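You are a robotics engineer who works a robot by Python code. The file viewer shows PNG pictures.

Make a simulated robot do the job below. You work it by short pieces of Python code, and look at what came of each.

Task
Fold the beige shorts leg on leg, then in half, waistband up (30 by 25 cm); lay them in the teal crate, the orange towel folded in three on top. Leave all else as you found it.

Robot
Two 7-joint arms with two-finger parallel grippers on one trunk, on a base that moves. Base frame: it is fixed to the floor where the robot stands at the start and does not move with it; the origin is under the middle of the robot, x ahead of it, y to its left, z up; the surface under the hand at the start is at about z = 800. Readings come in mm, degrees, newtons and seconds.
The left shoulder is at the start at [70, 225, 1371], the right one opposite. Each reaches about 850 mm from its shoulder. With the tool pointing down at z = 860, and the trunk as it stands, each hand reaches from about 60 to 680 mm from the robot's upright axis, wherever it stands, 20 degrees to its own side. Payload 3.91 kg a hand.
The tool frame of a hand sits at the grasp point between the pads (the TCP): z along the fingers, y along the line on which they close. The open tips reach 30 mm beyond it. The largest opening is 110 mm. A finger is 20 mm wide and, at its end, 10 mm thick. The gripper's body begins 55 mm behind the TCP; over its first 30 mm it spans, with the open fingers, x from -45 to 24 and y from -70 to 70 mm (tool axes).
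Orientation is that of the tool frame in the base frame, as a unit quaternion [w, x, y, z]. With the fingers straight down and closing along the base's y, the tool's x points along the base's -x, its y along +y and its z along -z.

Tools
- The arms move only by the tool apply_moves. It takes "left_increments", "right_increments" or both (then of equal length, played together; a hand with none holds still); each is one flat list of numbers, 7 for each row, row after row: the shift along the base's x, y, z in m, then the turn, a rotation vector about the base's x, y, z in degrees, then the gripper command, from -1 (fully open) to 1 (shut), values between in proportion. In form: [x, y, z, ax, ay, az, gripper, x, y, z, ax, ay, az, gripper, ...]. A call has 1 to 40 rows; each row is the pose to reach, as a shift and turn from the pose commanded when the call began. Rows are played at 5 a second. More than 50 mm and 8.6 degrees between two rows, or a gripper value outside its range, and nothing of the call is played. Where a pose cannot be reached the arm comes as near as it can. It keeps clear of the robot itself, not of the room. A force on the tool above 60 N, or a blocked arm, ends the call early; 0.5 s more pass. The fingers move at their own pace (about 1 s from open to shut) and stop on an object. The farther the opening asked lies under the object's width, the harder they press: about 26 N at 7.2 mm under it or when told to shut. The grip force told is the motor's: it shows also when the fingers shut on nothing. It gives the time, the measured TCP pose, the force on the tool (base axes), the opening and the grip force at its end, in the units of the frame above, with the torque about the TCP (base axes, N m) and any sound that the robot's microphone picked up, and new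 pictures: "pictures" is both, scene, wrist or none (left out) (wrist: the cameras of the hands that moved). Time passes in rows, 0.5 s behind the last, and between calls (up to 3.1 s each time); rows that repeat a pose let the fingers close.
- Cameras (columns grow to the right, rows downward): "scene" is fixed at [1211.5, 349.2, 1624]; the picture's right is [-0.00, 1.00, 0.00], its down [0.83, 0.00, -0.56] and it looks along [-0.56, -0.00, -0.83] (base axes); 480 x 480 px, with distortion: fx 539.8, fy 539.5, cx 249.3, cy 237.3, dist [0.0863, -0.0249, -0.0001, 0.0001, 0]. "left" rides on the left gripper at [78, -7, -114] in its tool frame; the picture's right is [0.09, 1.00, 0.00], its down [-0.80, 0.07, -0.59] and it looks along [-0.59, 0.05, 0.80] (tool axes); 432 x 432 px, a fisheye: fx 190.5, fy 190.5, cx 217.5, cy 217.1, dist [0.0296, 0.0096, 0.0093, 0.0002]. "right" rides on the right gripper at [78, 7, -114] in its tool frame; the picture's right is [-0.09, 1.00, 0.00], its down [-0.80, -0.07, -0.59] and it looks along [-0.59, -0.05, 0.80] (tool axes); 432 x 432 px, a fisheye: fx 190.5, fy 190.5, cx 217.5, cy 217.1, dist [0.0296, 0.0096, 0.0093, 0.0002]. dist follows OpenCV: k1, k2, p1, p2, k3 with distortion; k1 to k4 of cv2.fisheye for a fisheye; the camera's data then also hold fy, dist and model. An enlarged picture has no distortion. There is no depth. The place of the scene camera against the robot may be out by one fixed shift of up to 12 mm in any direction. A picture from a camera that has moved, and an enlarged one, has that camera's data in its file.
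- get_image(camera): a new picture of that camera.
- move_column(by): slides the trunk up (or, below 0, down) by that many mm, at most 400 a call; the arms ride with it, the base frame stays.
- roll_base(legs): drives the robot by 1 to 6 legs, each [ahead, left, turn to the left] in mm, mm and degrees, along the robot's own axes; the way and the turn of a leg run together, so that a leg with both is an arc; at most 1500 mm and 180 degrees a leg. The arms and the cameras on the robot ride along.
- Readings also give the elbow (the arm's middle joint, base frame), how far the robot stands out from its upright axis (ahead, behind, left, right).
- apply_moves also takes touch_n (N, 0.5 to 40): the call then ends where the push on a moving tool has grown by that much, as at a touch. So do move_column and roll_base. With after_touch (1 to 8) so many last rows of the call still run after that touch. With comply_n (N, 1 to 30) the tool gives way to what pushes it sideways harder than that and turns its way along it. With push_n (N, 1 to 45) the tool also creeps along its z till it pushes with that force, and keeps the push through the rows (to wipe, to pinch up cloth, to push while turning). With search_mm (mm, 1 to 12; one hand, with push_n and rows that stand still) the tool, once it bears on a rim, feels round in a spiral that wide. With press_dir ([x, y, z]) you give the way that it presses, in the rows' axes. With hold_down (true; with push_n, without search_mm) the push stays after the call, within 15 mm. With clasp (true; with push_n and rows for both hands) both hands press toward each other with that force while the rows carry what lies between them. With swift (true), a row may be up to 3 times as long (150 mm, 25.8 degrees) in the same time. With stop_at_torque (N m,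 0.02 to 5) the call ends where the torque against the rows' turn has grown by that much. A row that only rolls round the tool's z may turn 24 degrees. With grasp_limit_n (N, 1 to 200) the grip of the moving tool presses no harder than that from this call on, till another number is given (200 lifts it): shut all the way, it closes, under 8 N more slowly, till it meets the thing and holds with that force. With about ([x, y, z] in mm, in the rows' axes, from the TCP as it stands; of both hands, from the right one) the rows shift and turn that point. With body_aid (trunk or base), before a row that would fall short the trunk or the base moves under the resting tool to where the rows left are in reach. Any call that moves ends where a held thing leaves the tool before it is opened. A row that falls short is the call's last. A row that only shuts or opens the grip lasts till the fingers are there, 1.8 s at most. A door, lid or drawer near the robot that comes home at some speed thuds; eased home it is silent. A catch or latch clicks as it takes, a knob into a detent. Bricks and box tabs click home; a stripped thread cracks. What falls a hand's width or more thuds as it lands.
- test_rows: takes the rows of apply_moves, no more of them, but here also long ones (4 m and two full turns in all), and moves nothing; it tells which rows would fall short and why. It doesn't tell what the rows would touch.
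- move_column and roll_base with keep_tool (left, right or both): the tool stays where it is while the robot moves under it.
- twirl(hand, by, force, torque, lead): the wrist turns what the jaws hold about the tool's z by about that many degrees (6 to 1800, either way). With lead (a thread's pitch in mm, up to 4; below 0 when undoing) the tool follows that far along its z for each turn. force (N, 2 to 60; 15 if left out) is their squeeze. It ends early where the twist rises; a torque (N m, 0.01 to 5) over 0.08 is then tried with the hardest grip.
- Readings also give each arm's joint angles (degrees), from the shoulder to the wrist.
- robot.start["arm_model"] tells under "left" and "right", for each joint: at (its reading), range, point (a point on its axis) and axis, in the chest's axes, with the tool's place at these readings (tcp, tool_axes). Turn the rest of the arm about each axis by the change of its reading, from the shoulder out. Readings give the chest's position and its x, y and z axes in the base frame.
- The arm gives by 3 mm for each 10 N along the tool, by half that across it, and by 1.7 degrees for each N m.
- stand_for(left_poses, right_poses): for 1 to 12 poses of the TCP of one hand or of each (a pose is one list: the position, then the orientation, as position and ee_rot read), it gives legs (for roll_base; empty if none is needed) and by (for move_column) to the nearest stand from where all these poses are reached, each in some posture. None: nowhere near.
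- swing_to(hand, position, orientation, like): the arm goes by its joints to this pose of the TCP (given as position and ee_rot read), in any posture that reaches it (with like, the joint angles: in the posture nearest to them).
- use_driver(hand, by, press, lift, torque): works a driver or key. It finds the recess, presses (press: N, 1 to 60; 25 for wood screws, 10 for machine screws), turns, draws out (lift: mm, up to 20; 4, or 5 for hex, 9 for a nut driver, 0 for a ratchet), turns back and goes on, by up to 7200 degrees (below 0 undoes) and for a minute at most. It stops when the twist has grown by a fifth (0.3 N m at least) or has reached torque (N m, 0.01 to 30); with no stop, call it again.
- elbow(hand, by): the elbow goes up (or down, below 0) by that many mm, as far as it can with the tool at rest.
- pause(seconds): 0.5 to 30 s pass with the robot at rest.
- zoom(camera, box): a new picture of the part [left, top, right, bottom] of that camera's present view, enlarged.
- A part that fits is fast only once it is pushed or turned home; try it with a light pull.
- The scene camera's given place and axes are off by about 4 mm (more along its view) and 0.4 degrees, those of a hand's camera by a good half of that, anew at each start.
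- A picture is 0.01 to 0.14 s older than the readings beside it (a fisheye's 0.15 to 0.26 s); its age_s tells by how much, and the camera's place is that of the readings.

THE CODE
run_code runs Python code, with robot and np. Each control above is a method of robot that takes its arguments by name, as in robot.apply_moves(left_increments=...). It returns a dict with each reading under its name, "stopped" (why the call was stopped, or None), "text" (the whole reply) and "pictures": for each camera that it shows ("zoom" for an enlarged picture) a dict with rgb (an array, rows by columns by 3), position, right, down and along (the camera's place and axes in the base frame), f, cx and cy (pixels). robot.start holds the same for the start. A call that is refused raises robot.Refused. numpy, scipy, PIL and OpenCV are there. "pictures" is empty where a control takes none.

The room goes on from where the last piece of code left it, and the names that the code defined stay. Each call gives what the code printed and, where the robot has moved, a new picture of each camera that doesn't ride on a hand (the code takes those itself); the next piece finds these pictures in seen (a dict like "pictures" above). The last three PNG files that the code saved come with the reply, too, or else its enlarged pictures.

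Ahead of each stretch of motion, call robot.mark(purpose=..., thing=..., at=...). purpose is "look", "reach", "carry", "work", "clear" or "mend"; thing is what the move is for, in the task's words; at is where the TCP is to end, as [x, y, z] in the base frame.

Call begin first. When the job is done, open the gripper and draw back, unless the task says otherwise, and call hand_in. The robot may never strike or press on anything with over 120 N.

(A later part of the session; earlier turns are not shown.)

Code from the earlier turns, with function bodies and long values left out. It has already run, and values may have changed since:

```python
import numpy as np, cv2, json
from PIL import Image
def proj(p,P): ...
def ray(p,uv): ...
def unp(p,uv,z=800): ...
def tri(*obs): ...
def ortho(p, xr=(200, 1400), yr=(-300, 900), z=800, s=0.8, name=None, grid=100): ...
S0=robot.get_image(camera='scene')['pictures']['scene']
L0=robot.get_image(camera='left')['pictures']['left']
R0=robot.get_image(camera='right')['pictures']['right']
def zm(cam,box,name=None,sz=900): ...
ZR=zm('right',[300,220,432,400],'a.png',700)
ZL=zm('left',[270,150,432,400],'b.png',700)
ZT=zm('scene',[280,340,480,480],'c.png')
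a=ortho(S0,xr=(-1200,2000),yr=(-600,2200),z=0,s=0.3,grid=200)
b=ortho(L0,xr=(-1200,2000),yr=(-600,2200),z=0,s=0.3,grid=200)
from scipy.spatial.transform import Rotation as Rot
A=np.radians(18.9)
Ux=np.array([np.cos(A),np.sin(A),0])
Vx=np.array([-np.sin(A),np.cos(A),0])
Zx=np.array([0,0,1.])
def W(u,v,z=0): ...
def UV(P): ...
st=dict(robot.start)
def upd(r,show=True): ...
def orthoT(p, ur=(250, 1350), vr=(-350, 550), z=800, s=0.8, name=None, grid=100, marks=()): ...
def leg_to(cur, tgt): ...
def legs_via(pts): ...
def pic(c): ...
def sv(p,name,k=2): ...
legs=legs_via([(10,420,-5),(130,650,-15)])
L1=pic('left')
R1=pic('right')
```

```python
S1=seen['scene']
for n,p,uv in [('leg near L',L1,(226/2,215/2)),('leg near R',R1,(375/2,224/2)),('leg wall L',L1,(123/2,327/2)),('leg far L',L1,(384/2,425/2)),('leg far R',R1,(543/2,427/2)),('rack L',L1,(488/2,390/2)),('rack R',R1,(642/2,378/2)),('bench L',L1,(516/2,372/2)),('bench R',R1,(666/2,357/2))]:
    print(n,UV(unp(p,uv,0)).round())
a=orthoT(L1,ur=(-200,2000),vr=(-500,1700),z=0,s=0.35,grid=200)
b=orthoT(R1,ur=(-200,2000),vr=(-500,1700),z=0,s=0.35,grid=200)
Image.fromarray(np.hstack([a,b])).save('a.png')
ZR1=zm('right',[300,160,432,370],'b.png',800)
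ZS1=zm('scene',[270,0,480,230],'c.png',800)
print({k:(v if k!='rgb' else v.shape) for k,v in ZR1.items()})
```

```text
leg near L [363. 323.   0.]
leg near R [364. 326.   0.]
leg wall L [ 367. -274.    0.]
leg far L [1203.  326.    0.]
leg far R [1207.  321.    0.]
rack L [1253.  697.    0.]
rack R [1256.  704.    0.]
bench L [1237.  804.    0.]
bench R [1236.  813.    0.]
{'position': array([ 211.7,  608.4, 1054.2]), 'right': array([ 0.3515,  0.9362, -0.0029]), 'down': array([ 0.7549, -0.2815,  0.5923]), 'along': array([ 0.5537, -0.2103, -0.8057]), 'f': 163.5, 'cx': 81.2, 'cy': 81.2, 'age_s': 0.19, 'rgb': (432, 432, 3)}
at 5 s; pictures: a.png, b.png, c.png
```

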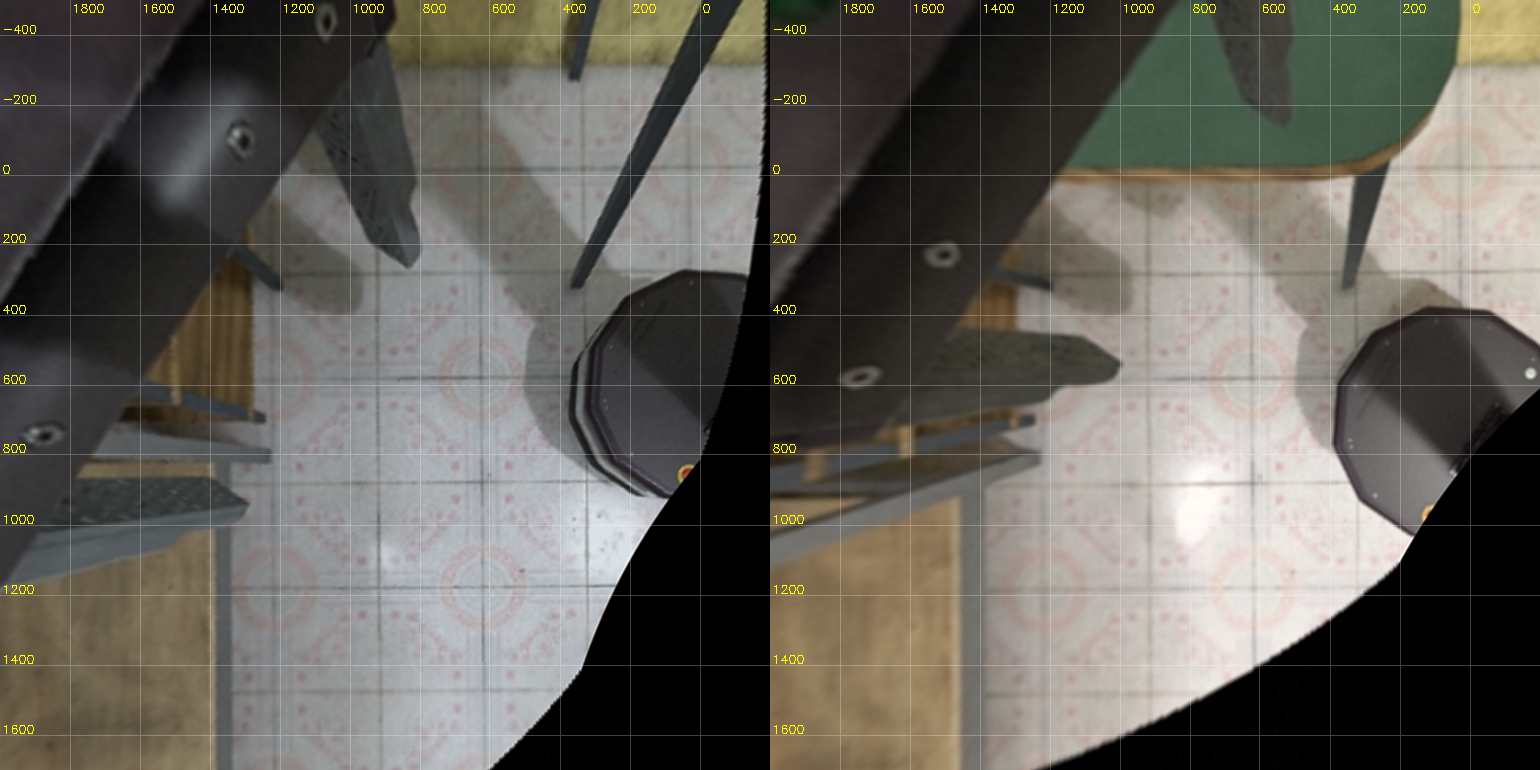

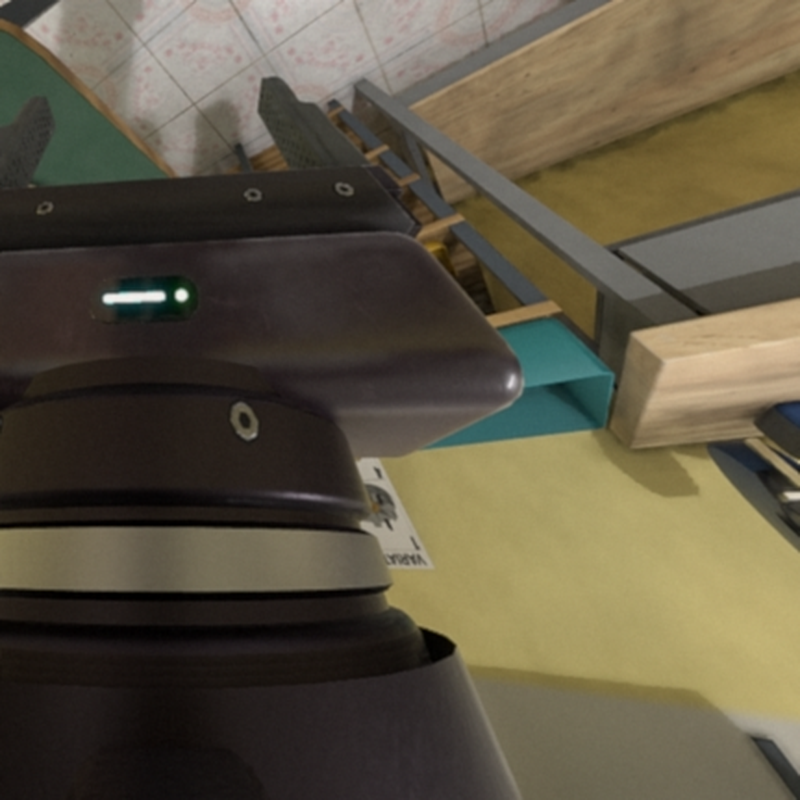

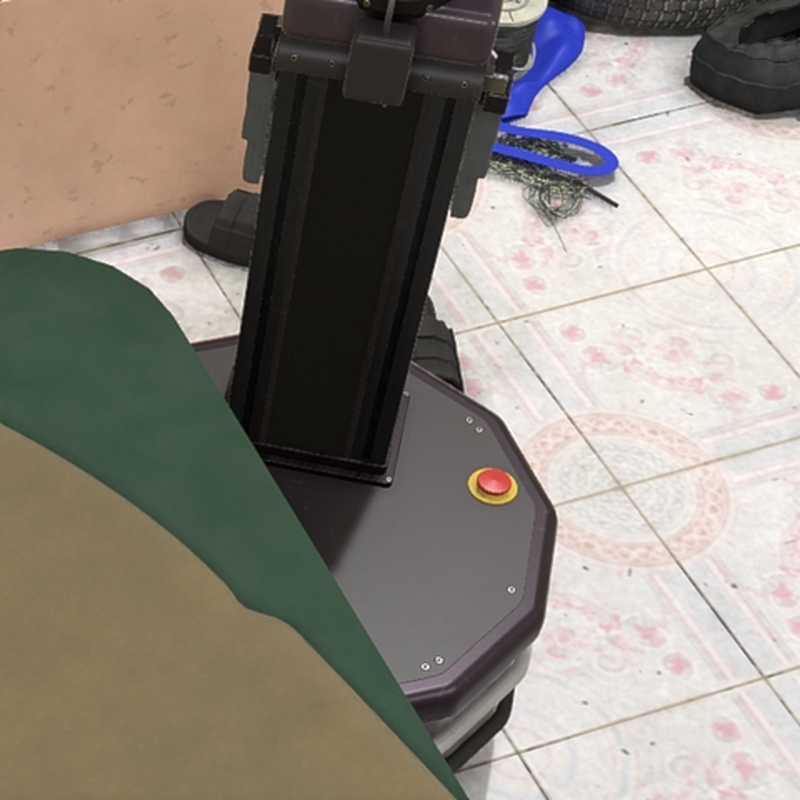

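```python
a=orthoT(S1,ur=(300,1000),vr=(-330,420),z=803,s=1.3,name='a.png',grid=50)
b=orthoT(L0,ur=(300,1000),vr=(-330,420),z=803,s=1.3,grid=50)
c=orthoT(R0,ur=(300,1000),vr=(-330,420),z=803,s=1.3,grid=50)
Image.fromarray(np.hstack([b,c])).save('b.png')
```

```text
at 5 s; pictures: a.png, b.png
```

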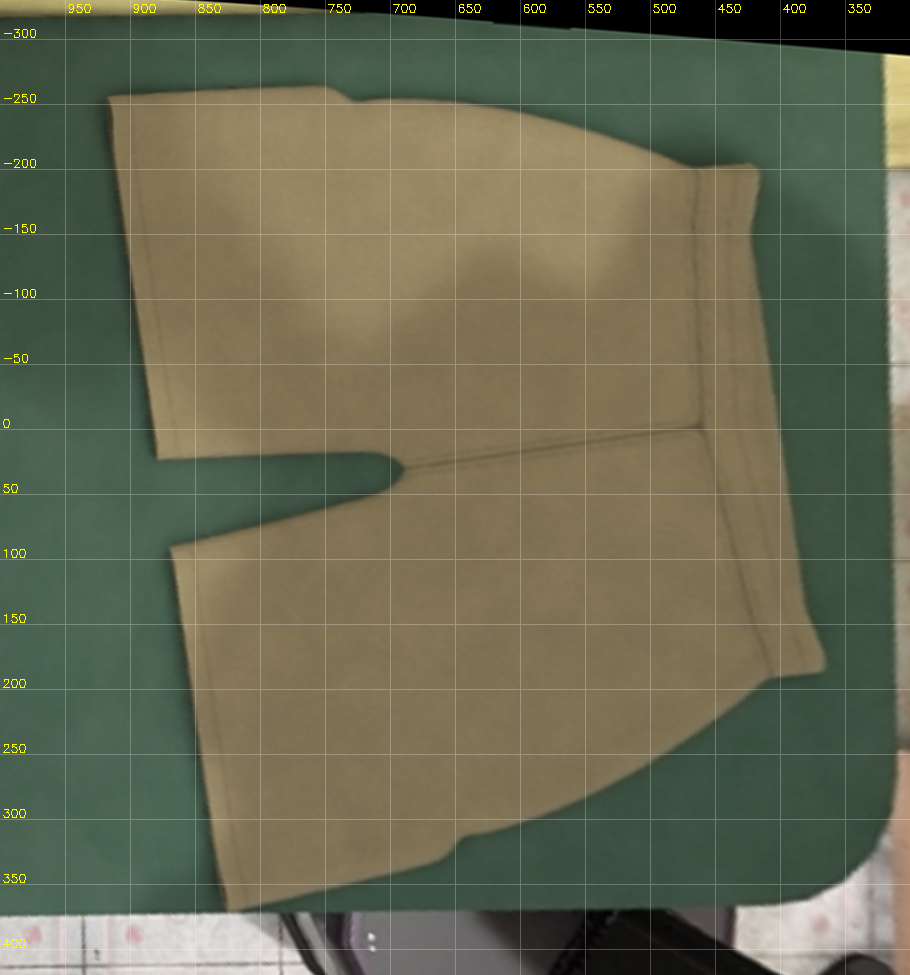

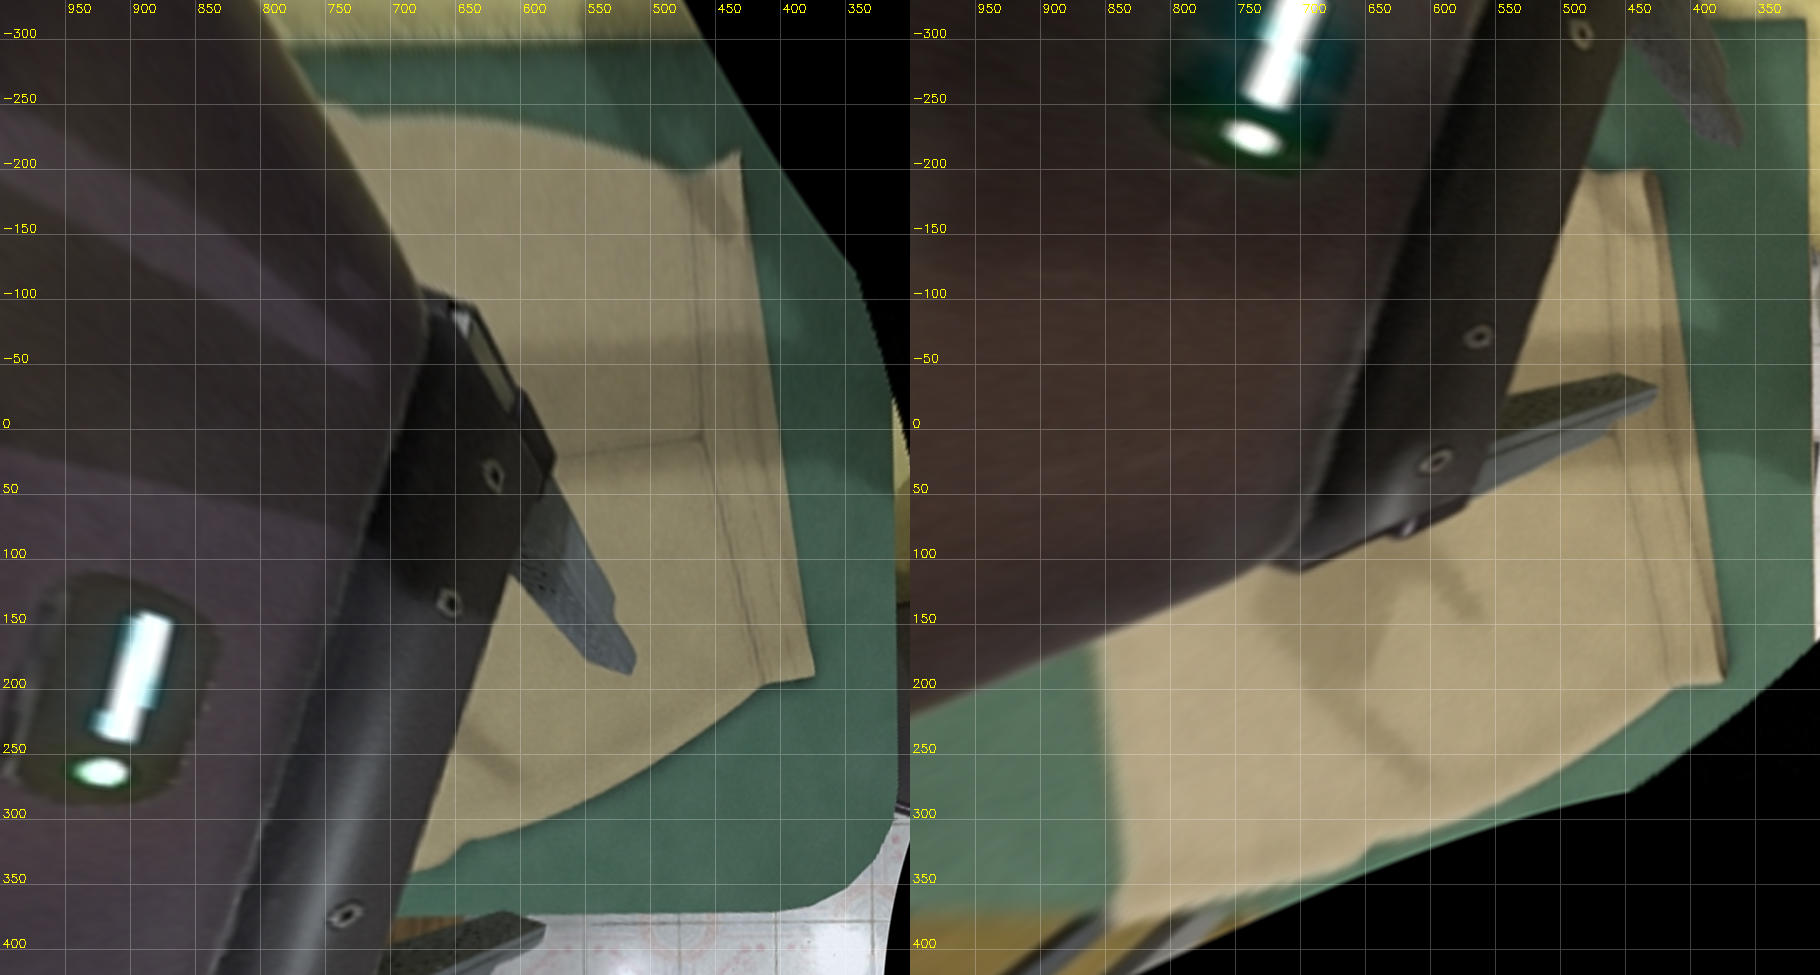

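```python
from scipy.optimize import least_squares
AM=robot.start['arm_model']
def fk(h,q,links=False):
    m=AM[h];R=np.eye(3);t=np.zeros(3);pts=[]
    for i in range(7):
        p=np.array(m['point'][i]);ax=np.array(m['axis'][i]);ax=ax/np.linalg.norm(ax)
        pts.append(R@p+t)
        Ri=Rot.from_rotvec(ax*np.radians(q[i]-m['at'][i])).as_matrix()
        t=R@(p-Ri@p)+t;R=R@Ri
    P=R@np.array(m['tcp'])+t;T=R@np.array(m['tool_axes']).T
    return (P,T,pts) if links else (P,T)
D0=np.diag([-1.,1,-1])
def Rt(yaw,tilt=0,roll=0,spin=0):
    # yaw: world heading of the hand; tilt>0: fingers point forward; roll>0: fingers point to the left
    return (Rot.from_euler('z',yaw,degrees=True)*Rot.from_euler('x',roll,degrees=True)*Rot.from_euler('y',-tilt,degrees=True)*Rot.from_euler('z',spin,degrees=True)).as_matrix()@D0
def ik(h,P,R,stand,q0=None,margin=3):
    # stand=(u,v,heading,chest z)
    Rb=Rot.from_euler('z',stand[2],degrees=True).as_matrix();c=W(stand[0],stand[1],stand[3])+Rb@np.array([5.,0,0])
    p=Rb.T@(P-c);r=Rb.T@R
    rg=np.array(AM[h]['range']);lo=rg[:,0]+margin;hi=rg[:,1]-margin
    q0=np.clip(np.array(AM[h]['at'] if q0 is None else q0,float),lo+.1,hi-.1)
    def f(q):
        a,b=fk(h,q);return np.r_[a-p,Rot.from_matrix(b@r.T).as_rotvec()*200,(q-q0)*0.01]
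    s=least_squares(f,q0,bounds=(lo,hi),max_nfev=60)
    e=f(s.x);_,_,pts=fk(h,s.x,True)
    return s.x,np.linalg.norm(e[:3]),np.degrees(np.linalg.norm(e[3:6])/200),UV(Rb@pts[3]+c)
sa=np.radians(7.9);O=np.array([399,-8.]);Aa=np.array([np.cos(sa),np.sin(sa)]);Bb=np.array([-np.sin(sa),np.cos(sa)])
def SH(a,b,z): p=O+a*Aa+b*Bb;return W(p[0],p[1],z)
HS=18.9+7.9-90
for stand in [(570,500,HS,1371),(570,500,HS,1271),(580,480,HS,1230),(570,530,HS,1230),(620,490,-71,1250)]:
    print(stand)
    for h,a,b in(('left',442,297),('right',55,185)):
        out=[]
        for bb,tl in((-b,0),(-b,15),(-b,30),(b,0),(b,25),(b,45)):
            q,e,er,el=ik(h,SH(a,bb,835),Rt(HS,tl),stand);out.append(f'{bb},{tl}: {e:.0f}/{er:.0f} ez{el[2]:.0f}')
        print('  ',h,' | '.join(out))
```

```text
(570, 500, -63.2, 1371)
   left -297,0: 82/16 ez1228 | -297,15: 63/10 ez1220 | -297,30: 47/5 ez1210 | 297,0: 0/0 ez1164 | 297,25: 0/0 ez1218 | 297,45: 0/0 ez1224
   right -185,0: 16/4 ez1217 | -185,15: 0/0 ez1163 | -185,30: 0/0 ez1123 | 185,0: 0/0 ez1098 | 185,25: 0/0 ez1149 | 185,45: 0/0 ez1158
(570, 500, -63.2, 1271)
   left -297,0: 51/12 ez1166 | -297,15: 28/6 ez1159 | -297,30: 6/1 ez1148 | 297,0: 0/0 ez1089 | 297,25: 0/0 ez1156 | 297,45: 0/0 ez1158
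   right -185,0: 0/0 ez1091 | -185,15: 0/0 ez1036 | -185,30: 0/0 ez1010 | 185,0: 0/0 ez1001 | 185,25: 0/0 ez1080 | 185,45: 9/5 ez1198
(580, 480, -63.2, 1230)
   left -297,0: 30/8 ez1141 | -297,15: 5/1 ez1134 | -297,30: 0/0 ez1045 | 297,0: 18/2 ez1030 | 297,25: 19/2 ez1078 | 297,45: 0/0 ez1130
   right -185,0: 0/0 ez1018 | -185,15: 0/0 ez980 | -185,30: 0/0 ez958 | 185,0: 0/0 ez970 | 185,25: 3/1 ez1195 | 185,45: 8/4 ez1171
(570, 530, -63.2, 1230)
   left -297,0: 60/14 ez1143 | -297,15: 37/8 ez1136 | -297,30: 15/2 ez1126 | 297,0: 0/0 ez1019 | 297,25: 14/2 ez1104 | 297,45: 0/0 ez1118
   right -185,0: 0/0 ez1102 | -185,15: 0/0 ez1021 | -185,30: 0/0 ez986 | 185,0: 0/0 ez945 | 185,25: 0/0 ez1003 | 185,45: 7/4 ez1204
(620, 490, -71, 1250)
   left -297,0: 21/5 ez1151 | -297,15: 0/0 ez1107 | -297,30: 0/0 ez1040 | 297,0: 6/1 ez1052 | 297,25: 0/0 ez1096 | 297,45: 0/0 ez1128
   right -185,0: 0/0 ez1089 | -185,15: 0/0 ez1026 | -185,30: 0/0 ez995 | 185,0: 0/0 ez974 | 185,25: 0/0 ez1033 | 185,45: 0/0 ez1089
at 5 s; pictures: none, as the robot has not moved
```

```python
def inrobot(P,base):
    h=np.radians(base[2]);d=P[:2]-np.array(base[:2]);return np.r_[d@[np.cos(h),np.sin(h)],d@[-np.sin(h),np.cos(h)],P[2]].round()
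k=480/800
for z in (200,250,300,350): print(z,inrobot(unp(ZS1,(388*k,472*k),z),st['robot x, y, heading']),inrobot(unp(ZS1,(493*k,485*k),z),st['robot x, y, heading']),inrobot(unp(R1,(457/2,10/2),z),st['robot x, y, heading']),inrobot(unp(R1,(512/2,0/2),z),st['robot x, y, heading']))
def foldpath(a,b,n=12,t0=20,t1=40,zl=845):
    out=[]
    for s in np.linspace(0,1,n+1):
        th=np.pi*s
        out.append((SH(a,-b*np.cos(th),833+(zl-833)*s+0.8*b*np.sin(th)),Rt(HS,t0+(t1-t0)*s)))
    return out
for stand in [(630,500,-71,1260),(640,510,-71,1260),(620,500,-71,1280),(650,510,-75,1260)]:
    print(stand)
    for h,a,b in(('left',442,297),('right',55,185)):
        q=None;o=[]
        for P,R in foldpath(a,b):
            q,e,er,el=ik(h,P,R,stand,q);o.append(f'{e:.0f}/{er:.0f}')
        print('  ',h,' '.join(o),q.round(),el.round())
```

```text
200 [-137.   75.  200.] [-148.  181.  200.] [-79.  88. 200.] [-99. 196. 200.]
250 [-85.  73. 250.] [-96. 176. 250.] [-57.  84. 250.] [-76. 185. 250.]
300 [-34.  72. 300.] [-45. 171. 300.] [-35.  79. 300.] [-53. 175. 300.]
350 [ 18.  71. 350.] [  7. 166. 350.] [-13.  75. 350.] [-30. 164. 350.]
(630, 500, -71, 1260)
   left 0/0 0/0 0/0 0/0 0/0 0/0 3/1 49/1 91/6 102/9 80/4 35/2 3/1 [  56.   32. -144.  137.  -29. -110.  169.] [1004.  222. 1102.]
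   right 0/0 0/0 0/0 0/0 0/0 0/0 0/0 0/0 0/0 0/0 13/2 0/0 0/0 [-49.  35. -14. 134.  12. -42.  20.] [ 236.  604. 1082.]
(640, 510, -71, 1260)
   left 2/0 0/0 0/0 0/0 0/0 0/0 3/1 40/0 82/5 95/8 74/4 31/1 0/0 [  57.   31. -144.  137.  -29. -109.  169.] [1009.  226. 1106.]
   right 0/0 0/0 0/0 0/0 0/0 0/0 0/0 0/0 0/0 0/0 6/1 0/0 0/0 [-50.  21.  -4. 134.  -0. -42.  15.] [ 307.  641. 1065.]
(620, 500, -71, 1280)
   left 2/0 0/0 0/0 0/0 0/0 0/0 0/0 39/4 79/9 88/11 63/5 18/3 6/3 [  55.   32. -144.  134.  -29. -108.  169.] [ 994.  225. 1119.]
   right 0/0 0/0 0/0 0/0 0/0 0/0 0/0 0/0 0/0 0/0 0/0 0/0 0/0 [-49.  25. -13. 131.  11. -40.  12.] [ 271.  621. 1085.]
(650, 510, -75, 1260)
   left 0/0 0/0 0/0 0/0 0/0 0/0 3/2 52/1 93/5 102/7 79/2 34/0 0/0 [  53.   33. -141.  136.  -28. -112.  169.] [1006.  216. 1092.]
   right 0/0 0/0 0/0 0/0 0/0 0/0 0/0 0/0 0/0 0/0 0/0 0/0 0/0 [-46.  -8.   6. 132. -19. -46.  -4.] [ 473.  652. 1040.]
at 5 s; pictures: none, as the robot has not moved
```

```python
legs=legs_via([(440,665,-48),(630,505,-71)])
print(legs)
r=upd(robot.roll_base(legs=legs))
L2=pic('left');R2=pic('right');sv(L2,'a.png');sv(R2,'b.png')
```

```text
[[187.69451179386326, 234.52024408435005, -32.099999999999994], [196.25188253124554, 154.98535031875005, -23.0]]
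t 9.2 stopped None base [429.2, 671.2, -71.5] uv [623. 496.] chest [434.3, 667.1, 1371.0]
  left uvz [1068.3  110.9  956.2] F [1.9, -1.8, -1.0] w 110.0 g 0.0 j [0.3, 1.6, 33.6, 104.3, 4.6, -105.4, -38.0] elb [ 869.  405. 1072.]
  right uvz [637.5 119.3 940.6] F [-0.3, -0.6, 1.1] w 110.0 g 0.0 j [1.8, -0.6, -39.1, 101.0, 2.8, -102.8, 36.4] elb [ 415.  400. 1072.]
at 9 s; pictures: scene, a.png, b.png
```

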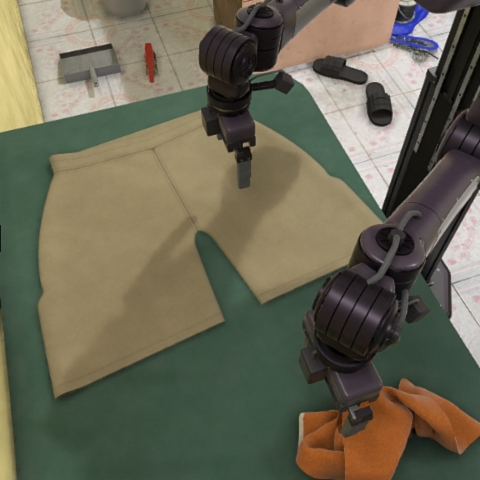

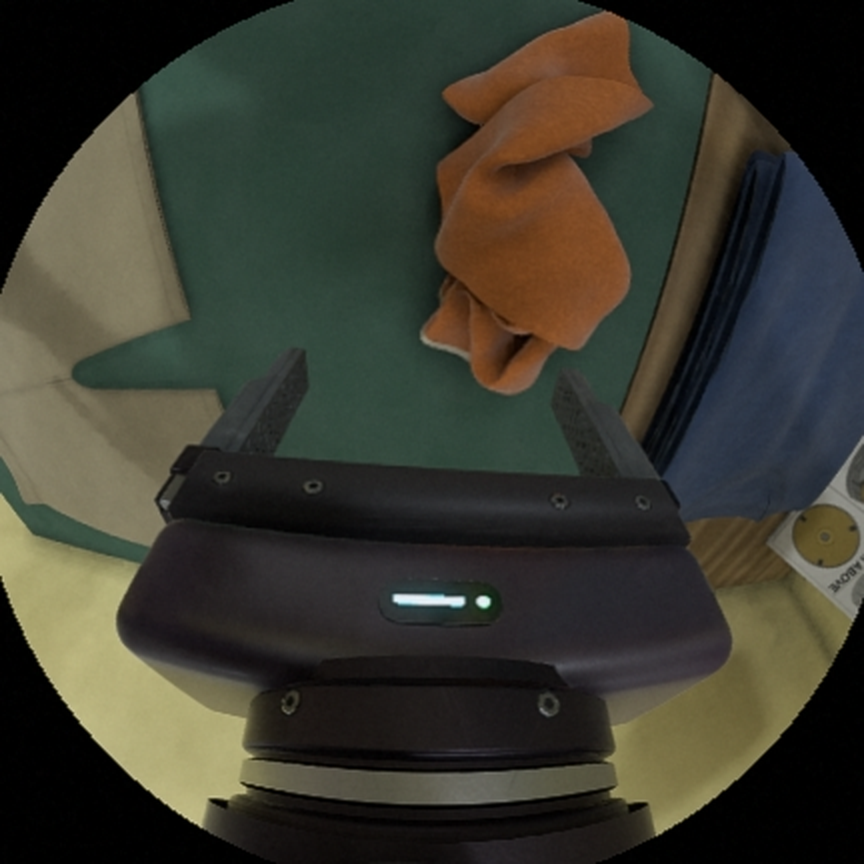

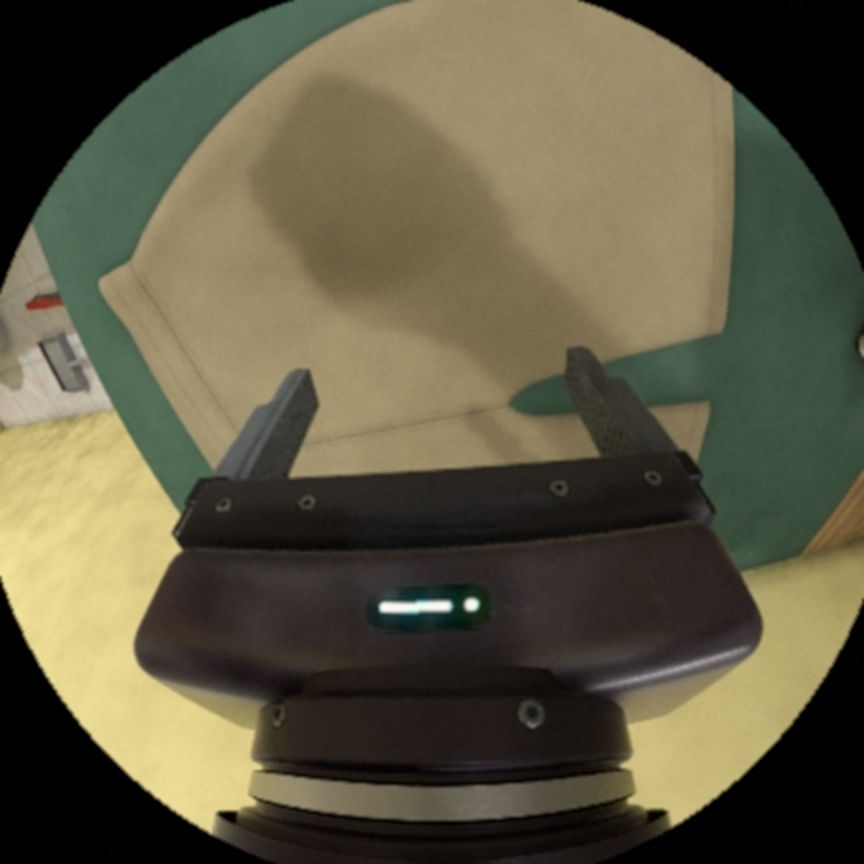

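```python
b=orthoT(L2,ur=(600,1450),vr=(-330,420),z=803,s=1.1,grid=50)
c=orthoT(R2,ur=(300,1000),vr=(-330,420),z=803,s=1.1,grid=50)
Image.fromarray(np.hstack([b,c])).save('b.png')
for n,p,uv in [('near inner hem',L2,(190/2,320/2)),('far inner',L2,(218/2,390/2)),('crotch',L2,(72/2,373/2)),('near inner hem',R2,(724/2,331/2)),('far inner',R2,(710/2,402/2)),('crotch',R2,(508/2,403/2)),('waist',R2,(99/2,280/2))]:
    print(n,UV(unp(p,uv,805)).round())
for n,uv in [('near inner hem',(262,303.5)),('far inner',(224,322)),('crotch',(199,230.5))]: print(n,UV(unp(S1,uv,805)).round())
ZT2=zm('left',[190,0,340,210],'c.png')
```

```text
near inner hem [872.  92. 805.]
far inner [885.  26. 805.]
crotch [700.  40. 805.]
near inner hem [870.  95. 805.]
far inner [878.  27. 805.]
crotch [688.  38. 805.]
waist [374. 189. 805.]
near inner hem [870.  92. 805.]
far inner [882.  21. 805.]
crotch [692.  32. 805.]
at 9 s; pictures: b.png, c.png
```

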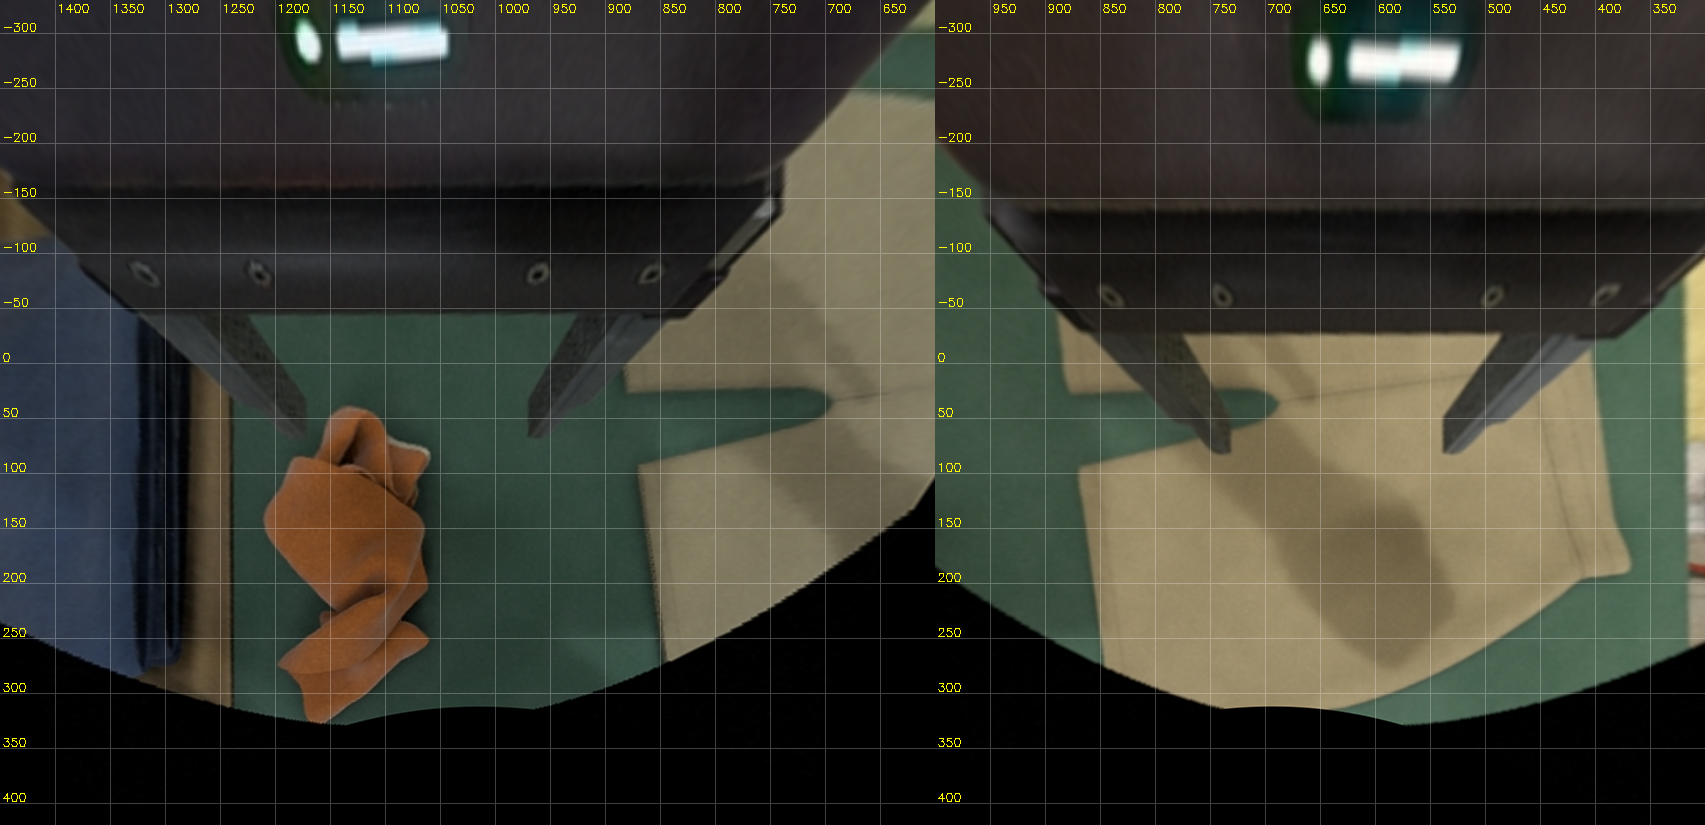

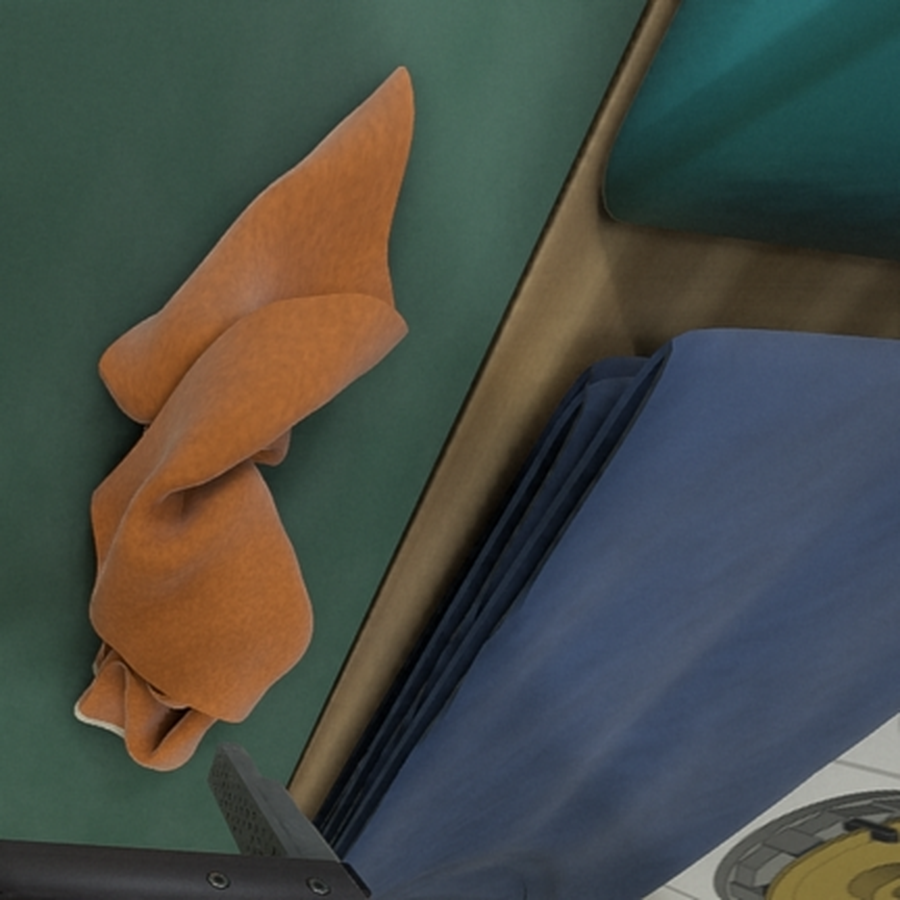

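```python
from scipy.spatial.transform import Slerp
def cur(h):
    q=st[h+'_ee_rot'];return np.array(st[h+'_position'],float),Rot.from_quat([q[1],q[2],q[3],q[0]]).as_matrix()
def G(w): return float(np.clip(1-2*w/110,-1,1))
grip={'left':110,'right':110}
def tipP(P,R): return np.asarray(P,float)-30*R[:,2]
def tip(h): P,R=cur(h);return P+30*R[:,2]
def mkrows(paths,step=35,ang=6.5,n=None,ease=True):
    # paths: {hand:[(P,R,width),...]} same number of waypoints; played in step
    hs=list(paths);K=len(paths[hs[0]])
    wp={h:[cur(h)+(grip[h],)]+list(paths[h]) for h in hs}
    cost=[]
    for k in range(K):
        c=1e-3
        for h in hs:
            a,b=wp[h][k],wp[h][k+1]
            c=max(c,np.linalg.norm(b[0]-a[0])/step,np.degrees(Rot.from_matrix(b[1]@a[1].T).magnitude())/ang,abs(b[2]-a[2])/25)
        cost.append(c)
    T=np.r_[0,np.cumsum(cost)]
    N=n or int(np.ceil(T[-1]*(1.15 if ease else 1)))+ (1 if ease else 0)
    x=np.arange(1,N+1)/N
    if ease: x=x-0.25*np.sin(2*np.pi*x)/(2*np.pi)
    ts=np.clip(x*T[-1],0,T[-1]);out={}
    for h in hs:
        P0,R0=wp[h][0][:2];sl=Slerp(T,Rot.from_matrix([w[1] for w in wp[h]]));rows=[]
        for t in ts:
            P=np.array([np.interp(t,T,[w[0][i] for w in wp[h]]) for i in range(3)])
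            w=np.interp(t,T,[w[2] for w in wp[h]])
            rv=Rot.from_matrix(sl(t).as_matrix()@R0.T).as_rotvec(degrees=True)
            rows.append(list((P-P0)/1000)+list(rv)+[G(w)])
        out[h+'_increments']=[float(v) for r in rows for v in r]
    return out
def test(paths,**k):
    r=robot.test_rows(**mkrows(paths,**k));print(r['text']);return r
def go(paths,step=35,ang=6.5,n=None,ease=True,**kw):
    rows=mkrows(paths,step,ang,n,ease)
    r=robot.apply_moves(**rows,**kw)
    for h in paths: grip[h]=paths[h][-1][2]
    upd(r)
    ex=[l for l in r['text'].split('\n') if not l.startswith(('left_','right_','time_s','chest','robot x','stands','trunk travel'))]
    if ex: print(ex)
    return r
RL=Rt(-66,15);RR=Rt(-66,8)
gl=W(877,-240,0);gr=W(470,-183,0)
dz=120
paths={'left':[(tipP(gl+Zx*(850+dz),RL),RL,46)],'right':[(tipP(gr+Zx*(850+dz),RR),RR,50)]}
test(paths)
stand=(623,496,-71.5,1371-dz)
for h,g,R in(('left',gl,RL),('right',gr,RR)): print(ik(h,tipP(g+Zx*798,R),R,stand))
```

```text
every row is in reach
(array([ 55.37533586,   0.18844799,   5.50674243,  23.78053296,
        10.84978268, -63.7350295 ,  -8.74055478]), np.float64(0.015200704874690737), np.float64(0.0031562958813819847), array([ 847.03793367,  164.37965157, 1098.28933613]))
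(array([ 44.61228401,  -3.2621826 ,  -6.59369755,  42.6097599 ,
       -10.92610833, -79.22813197,  12.50522155]), np.float64(0.0051898789191545175), np.float64(0.0012559216686166908), array([ 413.69213679,  201.02506299, 1052.49416695]))
at 9 s; pictures: scene
```

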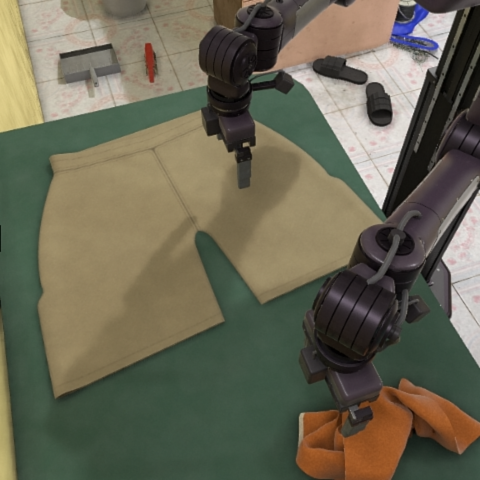

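```python
robot.mark(purpose='reach',thing='beige shorts, far side seam',at=[float(x) for x in tipP(gl+Zx*803,RL)])
go(paths)
upd(robot.move_column(by=-dz))
L3=pic('left');R3=pic('right')
b=orthoT(L3,ur=(750,1000),vr=(-330,-80),z=805,s=3,grid=50,marks=[(877,-240)])
c=orthoT(R3,ur=(350,600),vr=(-330,-80),z=808,s=3,grid=50,marks=[(470,-183)])
Image.fromarray(np.hstack([b,c])).save('b.png')
```

```text
t 13.2 stopped None base [429.1, 671.2, -71.5] uv [623. 496.] chest [433.6, 663.5, 1371.4]
  left uvz [ 875.3 -231.5  999.8] F [0.0, -0.7, -1.1] w 46.0 g 0.0 j [51.1, -2.5, 4.3, 40.7, 23.9, -75.0, -20.3] elb [ 838.  177. 1199.]
  right uvz [ 469.3 -178.3  999.8] F [-1.0, -0.9, 0.6] w 50.0 g 0.2 j [42.1, -3.9, -4.8, 55.6, -6.4, -89.6, 7.5] elb [ 421.  210. 1163.]
["left joints allow a turn about the tool's z of: [240.0, -230.0]", "right joints allow a turn about the tool's z of: [240.0, -310.0]"]
t 15.3 stopped None base [429.1, 671.2, -71.5] uv [623. 496.] chest [433.3, 664.2, 1251.2]
  left uvz [ 875.6 -231.3  881.1] F [2.0, -2.1, 0.0] w 46.0 g 0.0 j [51.6, -2.7, 4.6, 40.2, 25.2, -74.9, -21.7] elb [ 836.  177. 1081.]
  right uvz [ 469.7 -178.   880.9] F [0.3, -1.1, 0.7] w 50.0 g 0.0 j [42.5, -3.5, -4.2, 55.2, -12.1, -89.5, 12.5] elb [ 419.  208. 1044.]
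at 15 s; pictures: scene, b.png
```

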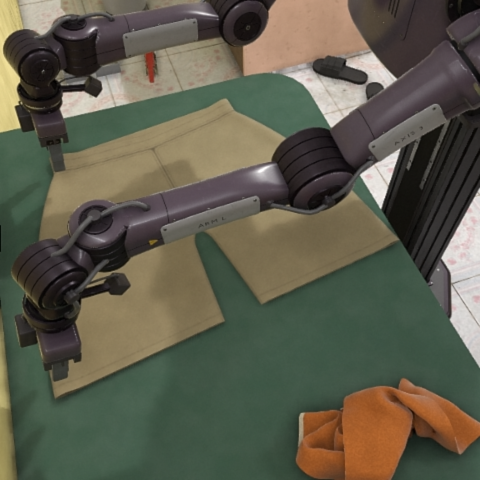

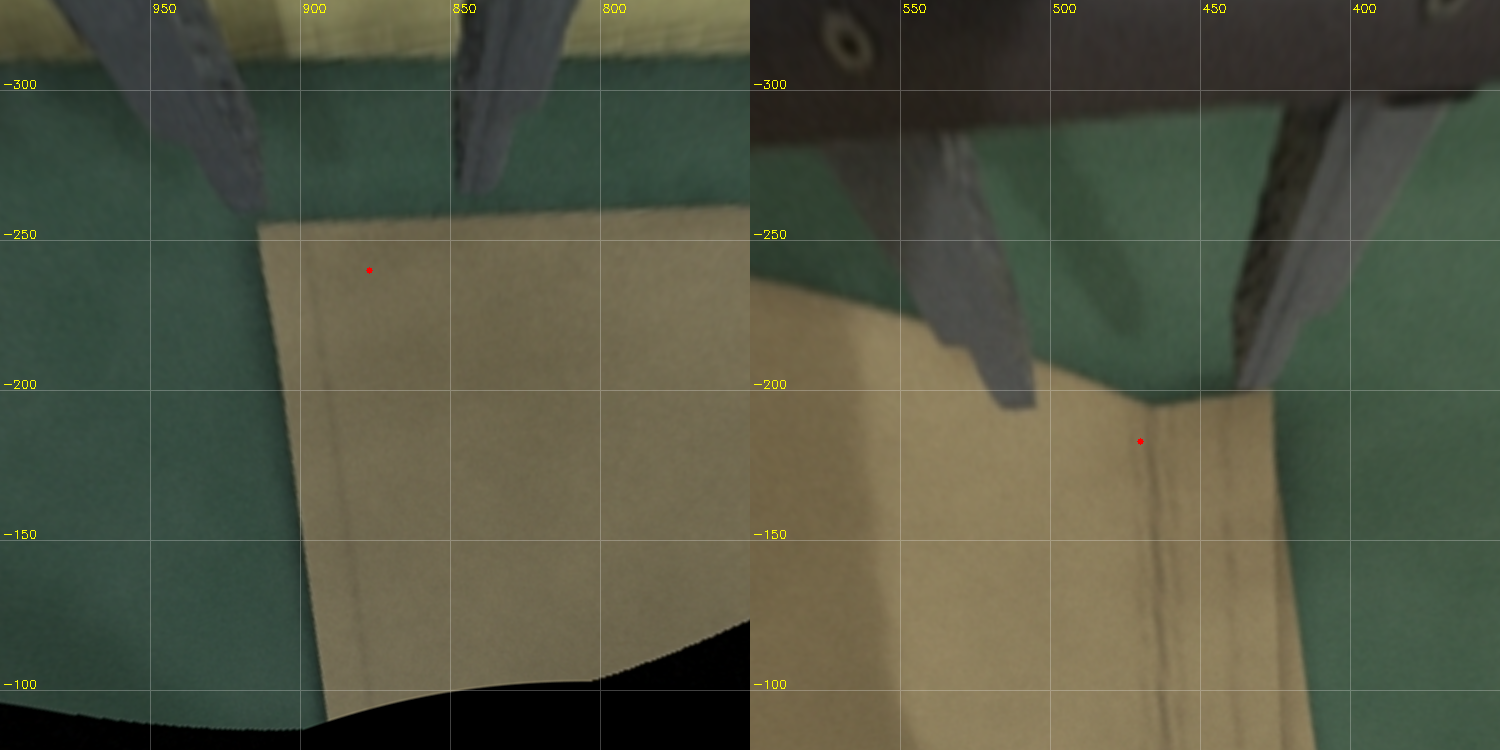

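```python
gl=W(876,-242,0);gr=W(468,-181,0)
go({'left':[(tipP(gl+Zx*814,RL),RL,46)],'right':[(tipP(gr+Zx*816,RR),RR,50)]},step=15)
def pinch(hs,N=7,hold=6,n=9,**kw):
    rows={}
    for h in hs:
        ws=[grip[h]]*hold+list(np.linspace(grip[h],0,n+1)[1:])+[0,0]
        rows[h+'_increments']=[float(v) for w in ws for v in [0,0,0,0,0,0,G(w)]]
    r=robot.apply_moves(**rows,push_n=N,**kw)
    for h in hs: grip[h]=0
    upd(r)
    print([l for l in r['text'].split('\n') if not l.startswith(('left_','right_','time_s','chest','robot x','stands','trunk travel','left joints','right joints'))])
    for h in hs: print(h,'tip',UV(tip(h)).round(1))
    return r
robot.mark(purpose='work',thing='beige shorts, pinch the far leg',at=[float(x) for x in tipP(gl+Zx*803,RL)])
pinch(['left','right'])
a=zm('left',[150,130,290,270]);b=zm('right',[150,130,290,270])
Image.fromarray(np.hstack([a['rgb'],b['rgb']])).resize((1500,750),Image.LANCZOS).save('a.png')
zm('scene',[0,100,200,420],'b.png')
```

```text
t 17.5 stopped None base [429.1, 671.2, -71.5] uv [623. 496.] chest [433.4, 663.9, 1251.1]
  left uvz [ 874.7 -233.8  842.1] F [0.9, 0.1, 0.9] w 46.0 g 0.2 j [54.1, -2.6, 7.8, 30.0, 21.1, -67.2, -18.5] elb [ 838.  170. 1092.]
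  right uvz [ 466.4 -176.   845.1] F [0.0, -0.9, 0.8] w 50.0 g 0.0 j [41.6, -2.8, -5.1, 51.1, -11.6, -84.4, 12.2] elb [ 415.  212. 1040.]
["left joints allow a turn about the tool's z of: [220.0, -210.0]", "right joints allow a turn about the tool's z of: [250.0, -310.0]"]
t 27.7 stopped None base [429.1, 671.2, -71.5] uv [623. 496.] chest [431.4, 666.7, 1251.2]
  left uvz [ 872.5 -238.5  834. ] F [-4.8, -0.4, 6.9] w 2.3 g 26.1 j [57.7, -1.8, 9.1, 22.0, 17.7, -62.6, -15.9] elb [ 842.  160. 1108.]
  right uvz [ 467.2 -178.5  834.1] F [0.8, 2.6, 6.9] w 6.7 g 8.1 j [42.8, -2.8, -5.3, 47.0, -11.2, -81.3, 11.7] elb [ 415.  207. 1045.]
[]
left tip [ 872.8 -246.3  805.1]
right tip [ 467.7 -182.8  804.4]
at 28 s; pictures: scene, a.png, b.png
```

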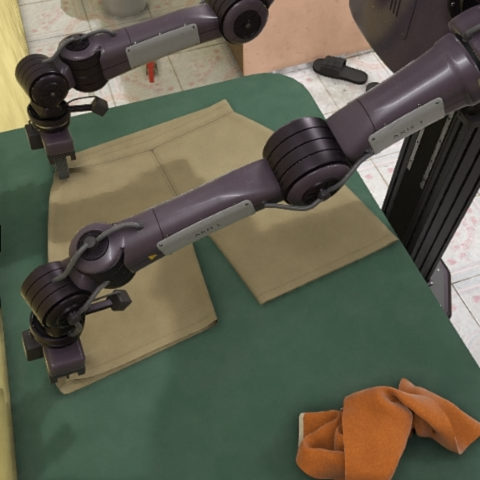

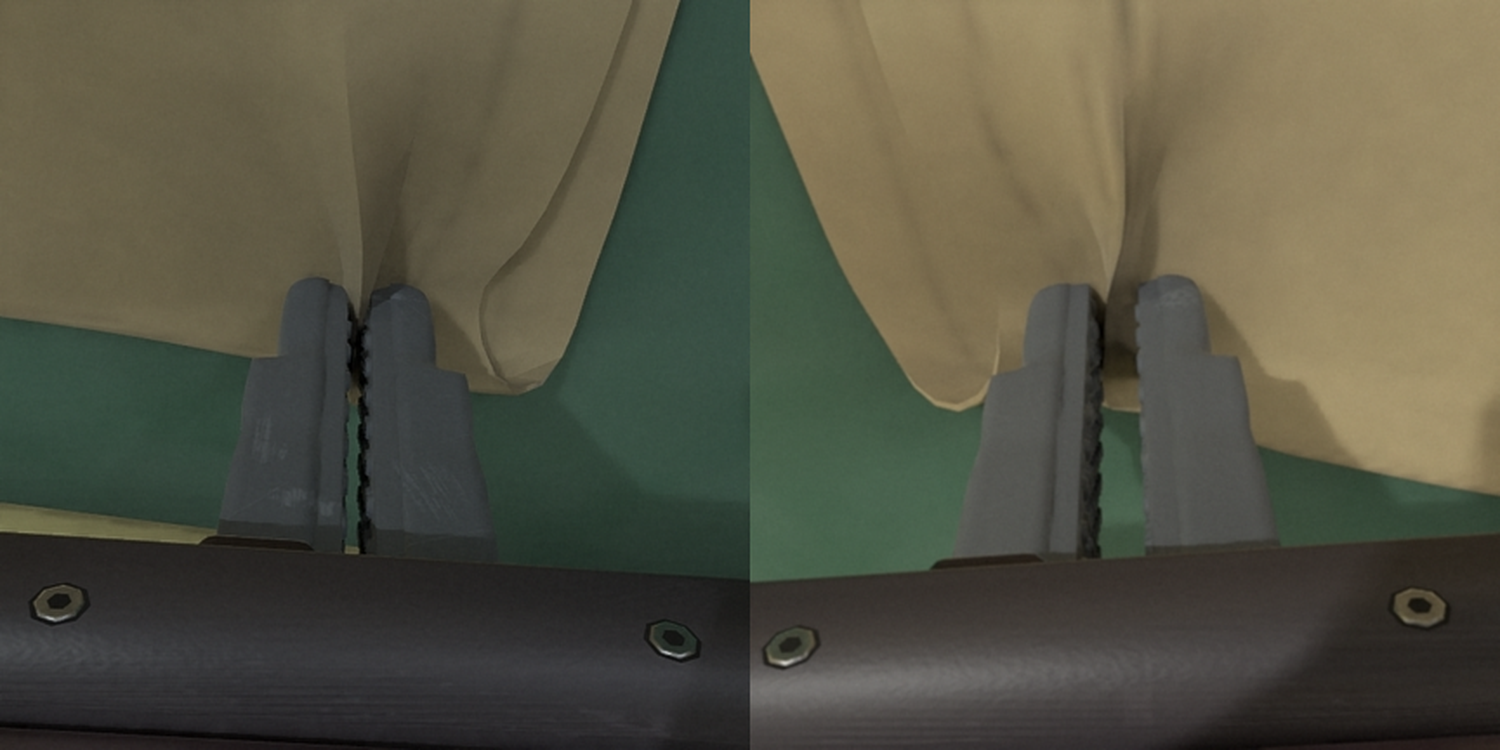

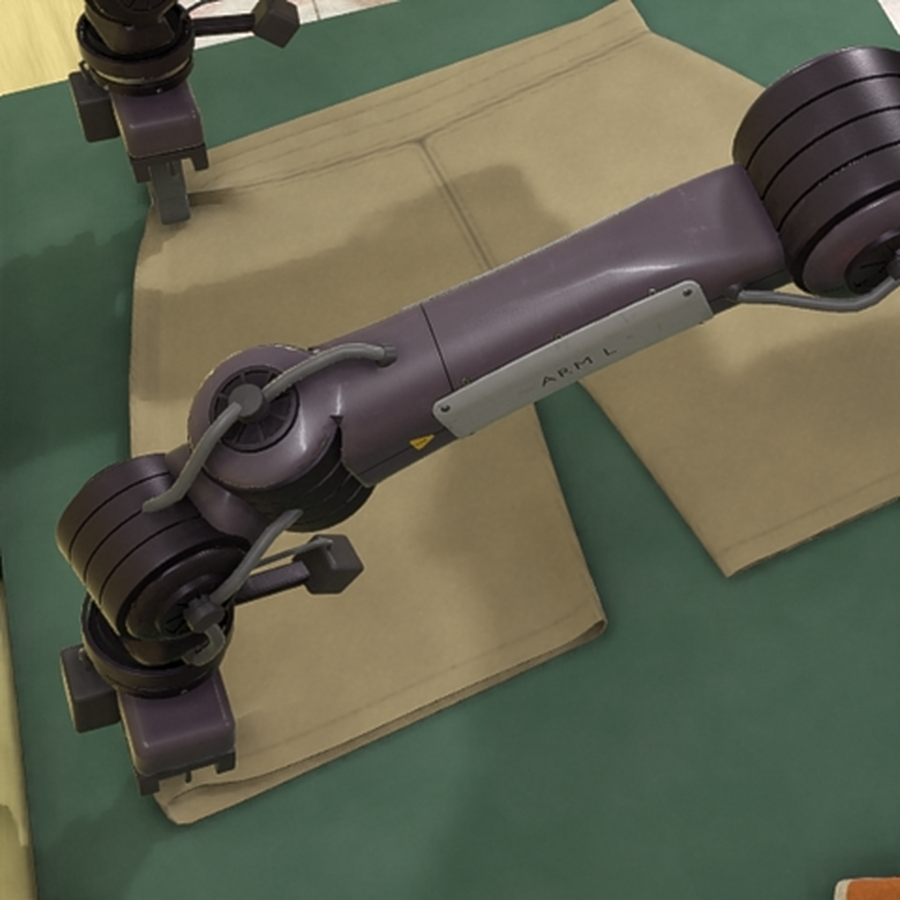

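```python
O=np.array([399,-4.])
def AB(P): p=UV(P);d=p[:2]-O;return np.array([d@Aa,d@Bb,p[2]])
print(AB(tip('left')),AB(tip('right')))
def tp(a,b,z,tilt,w=0,yaw=-65): R=Rt(yaw,tilt);return (tipP(SH(a,b,z),R),R,w)
paths={'left':[tp(434,-292,840,17),tp(431,-245,930,25),tp(430,-175,1005,33),tp(430,-90,1055,40)],
       'right':[tp(45,-180,828,10),tp(47,-160,872,20),tp(48,-128,915,30),tp(48,-85,945,40)]}
test(paths,step=25)
robot.mark(purpose='work',thing='beige shorts, fold leg on leg',at=[float(x) for x in tp(436,303,815,40)[0]])
go(paths,step=25)
a=pic('left');b=pic('right')
Image.fromarray(np.hstack([a['rgb'],b['rgb']])).resize((1500,750),Image.LANCZOS).save('a.png')
zm('scene',[0,0,420,420],'b.png')
```

```text
[ 435.98049007 -305.16518353  805.0528212 ] [  43.47375579 -186.57722859  804.41292207]
left hand would fall short: row 17 (row 17: the arm would meet the robot's body; short by 8.0 mm and 1.0 degrees; another posture of the arm reaches the last pose; with body_aid the robot looks for a place from which the rows are in reach)
t 32.2 stopped None base [429.1, 671.2, -71.5] uv [623. 496.] chest [432.0, 666.4, 1251.7]
  left uvz [ 838.4  -18.7 1070.1] F [0.9, -4.0, -0.8] w 2.2 g 25.7 j [11.4, -4.0, 3.8, 128.7, -30.2, -102.3, 29.2] elb [829. 345. 962.]
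  right uvz [455.7 -61.5 964.9] F [1.3, -1.4, -0.6] w 2.6 g 25.9 j [4.8, 2.6, -5.7, 115.0, -14.0, -79.2, 15.3] elb [388. 380. 955.]
["left hand out of reach, approached as far as the arm can: row 17 (row 17: the arm would meet the robot's body; short by 8.0 mm and 1.0 degrees)", "left joints allow a turn about the tool's z of: [0.0, -180.0]", "right joints allow a turn about the tool's z of: [130.0, -290.0]"]
at 33 s; pictures: scene, a.png, b.png
```

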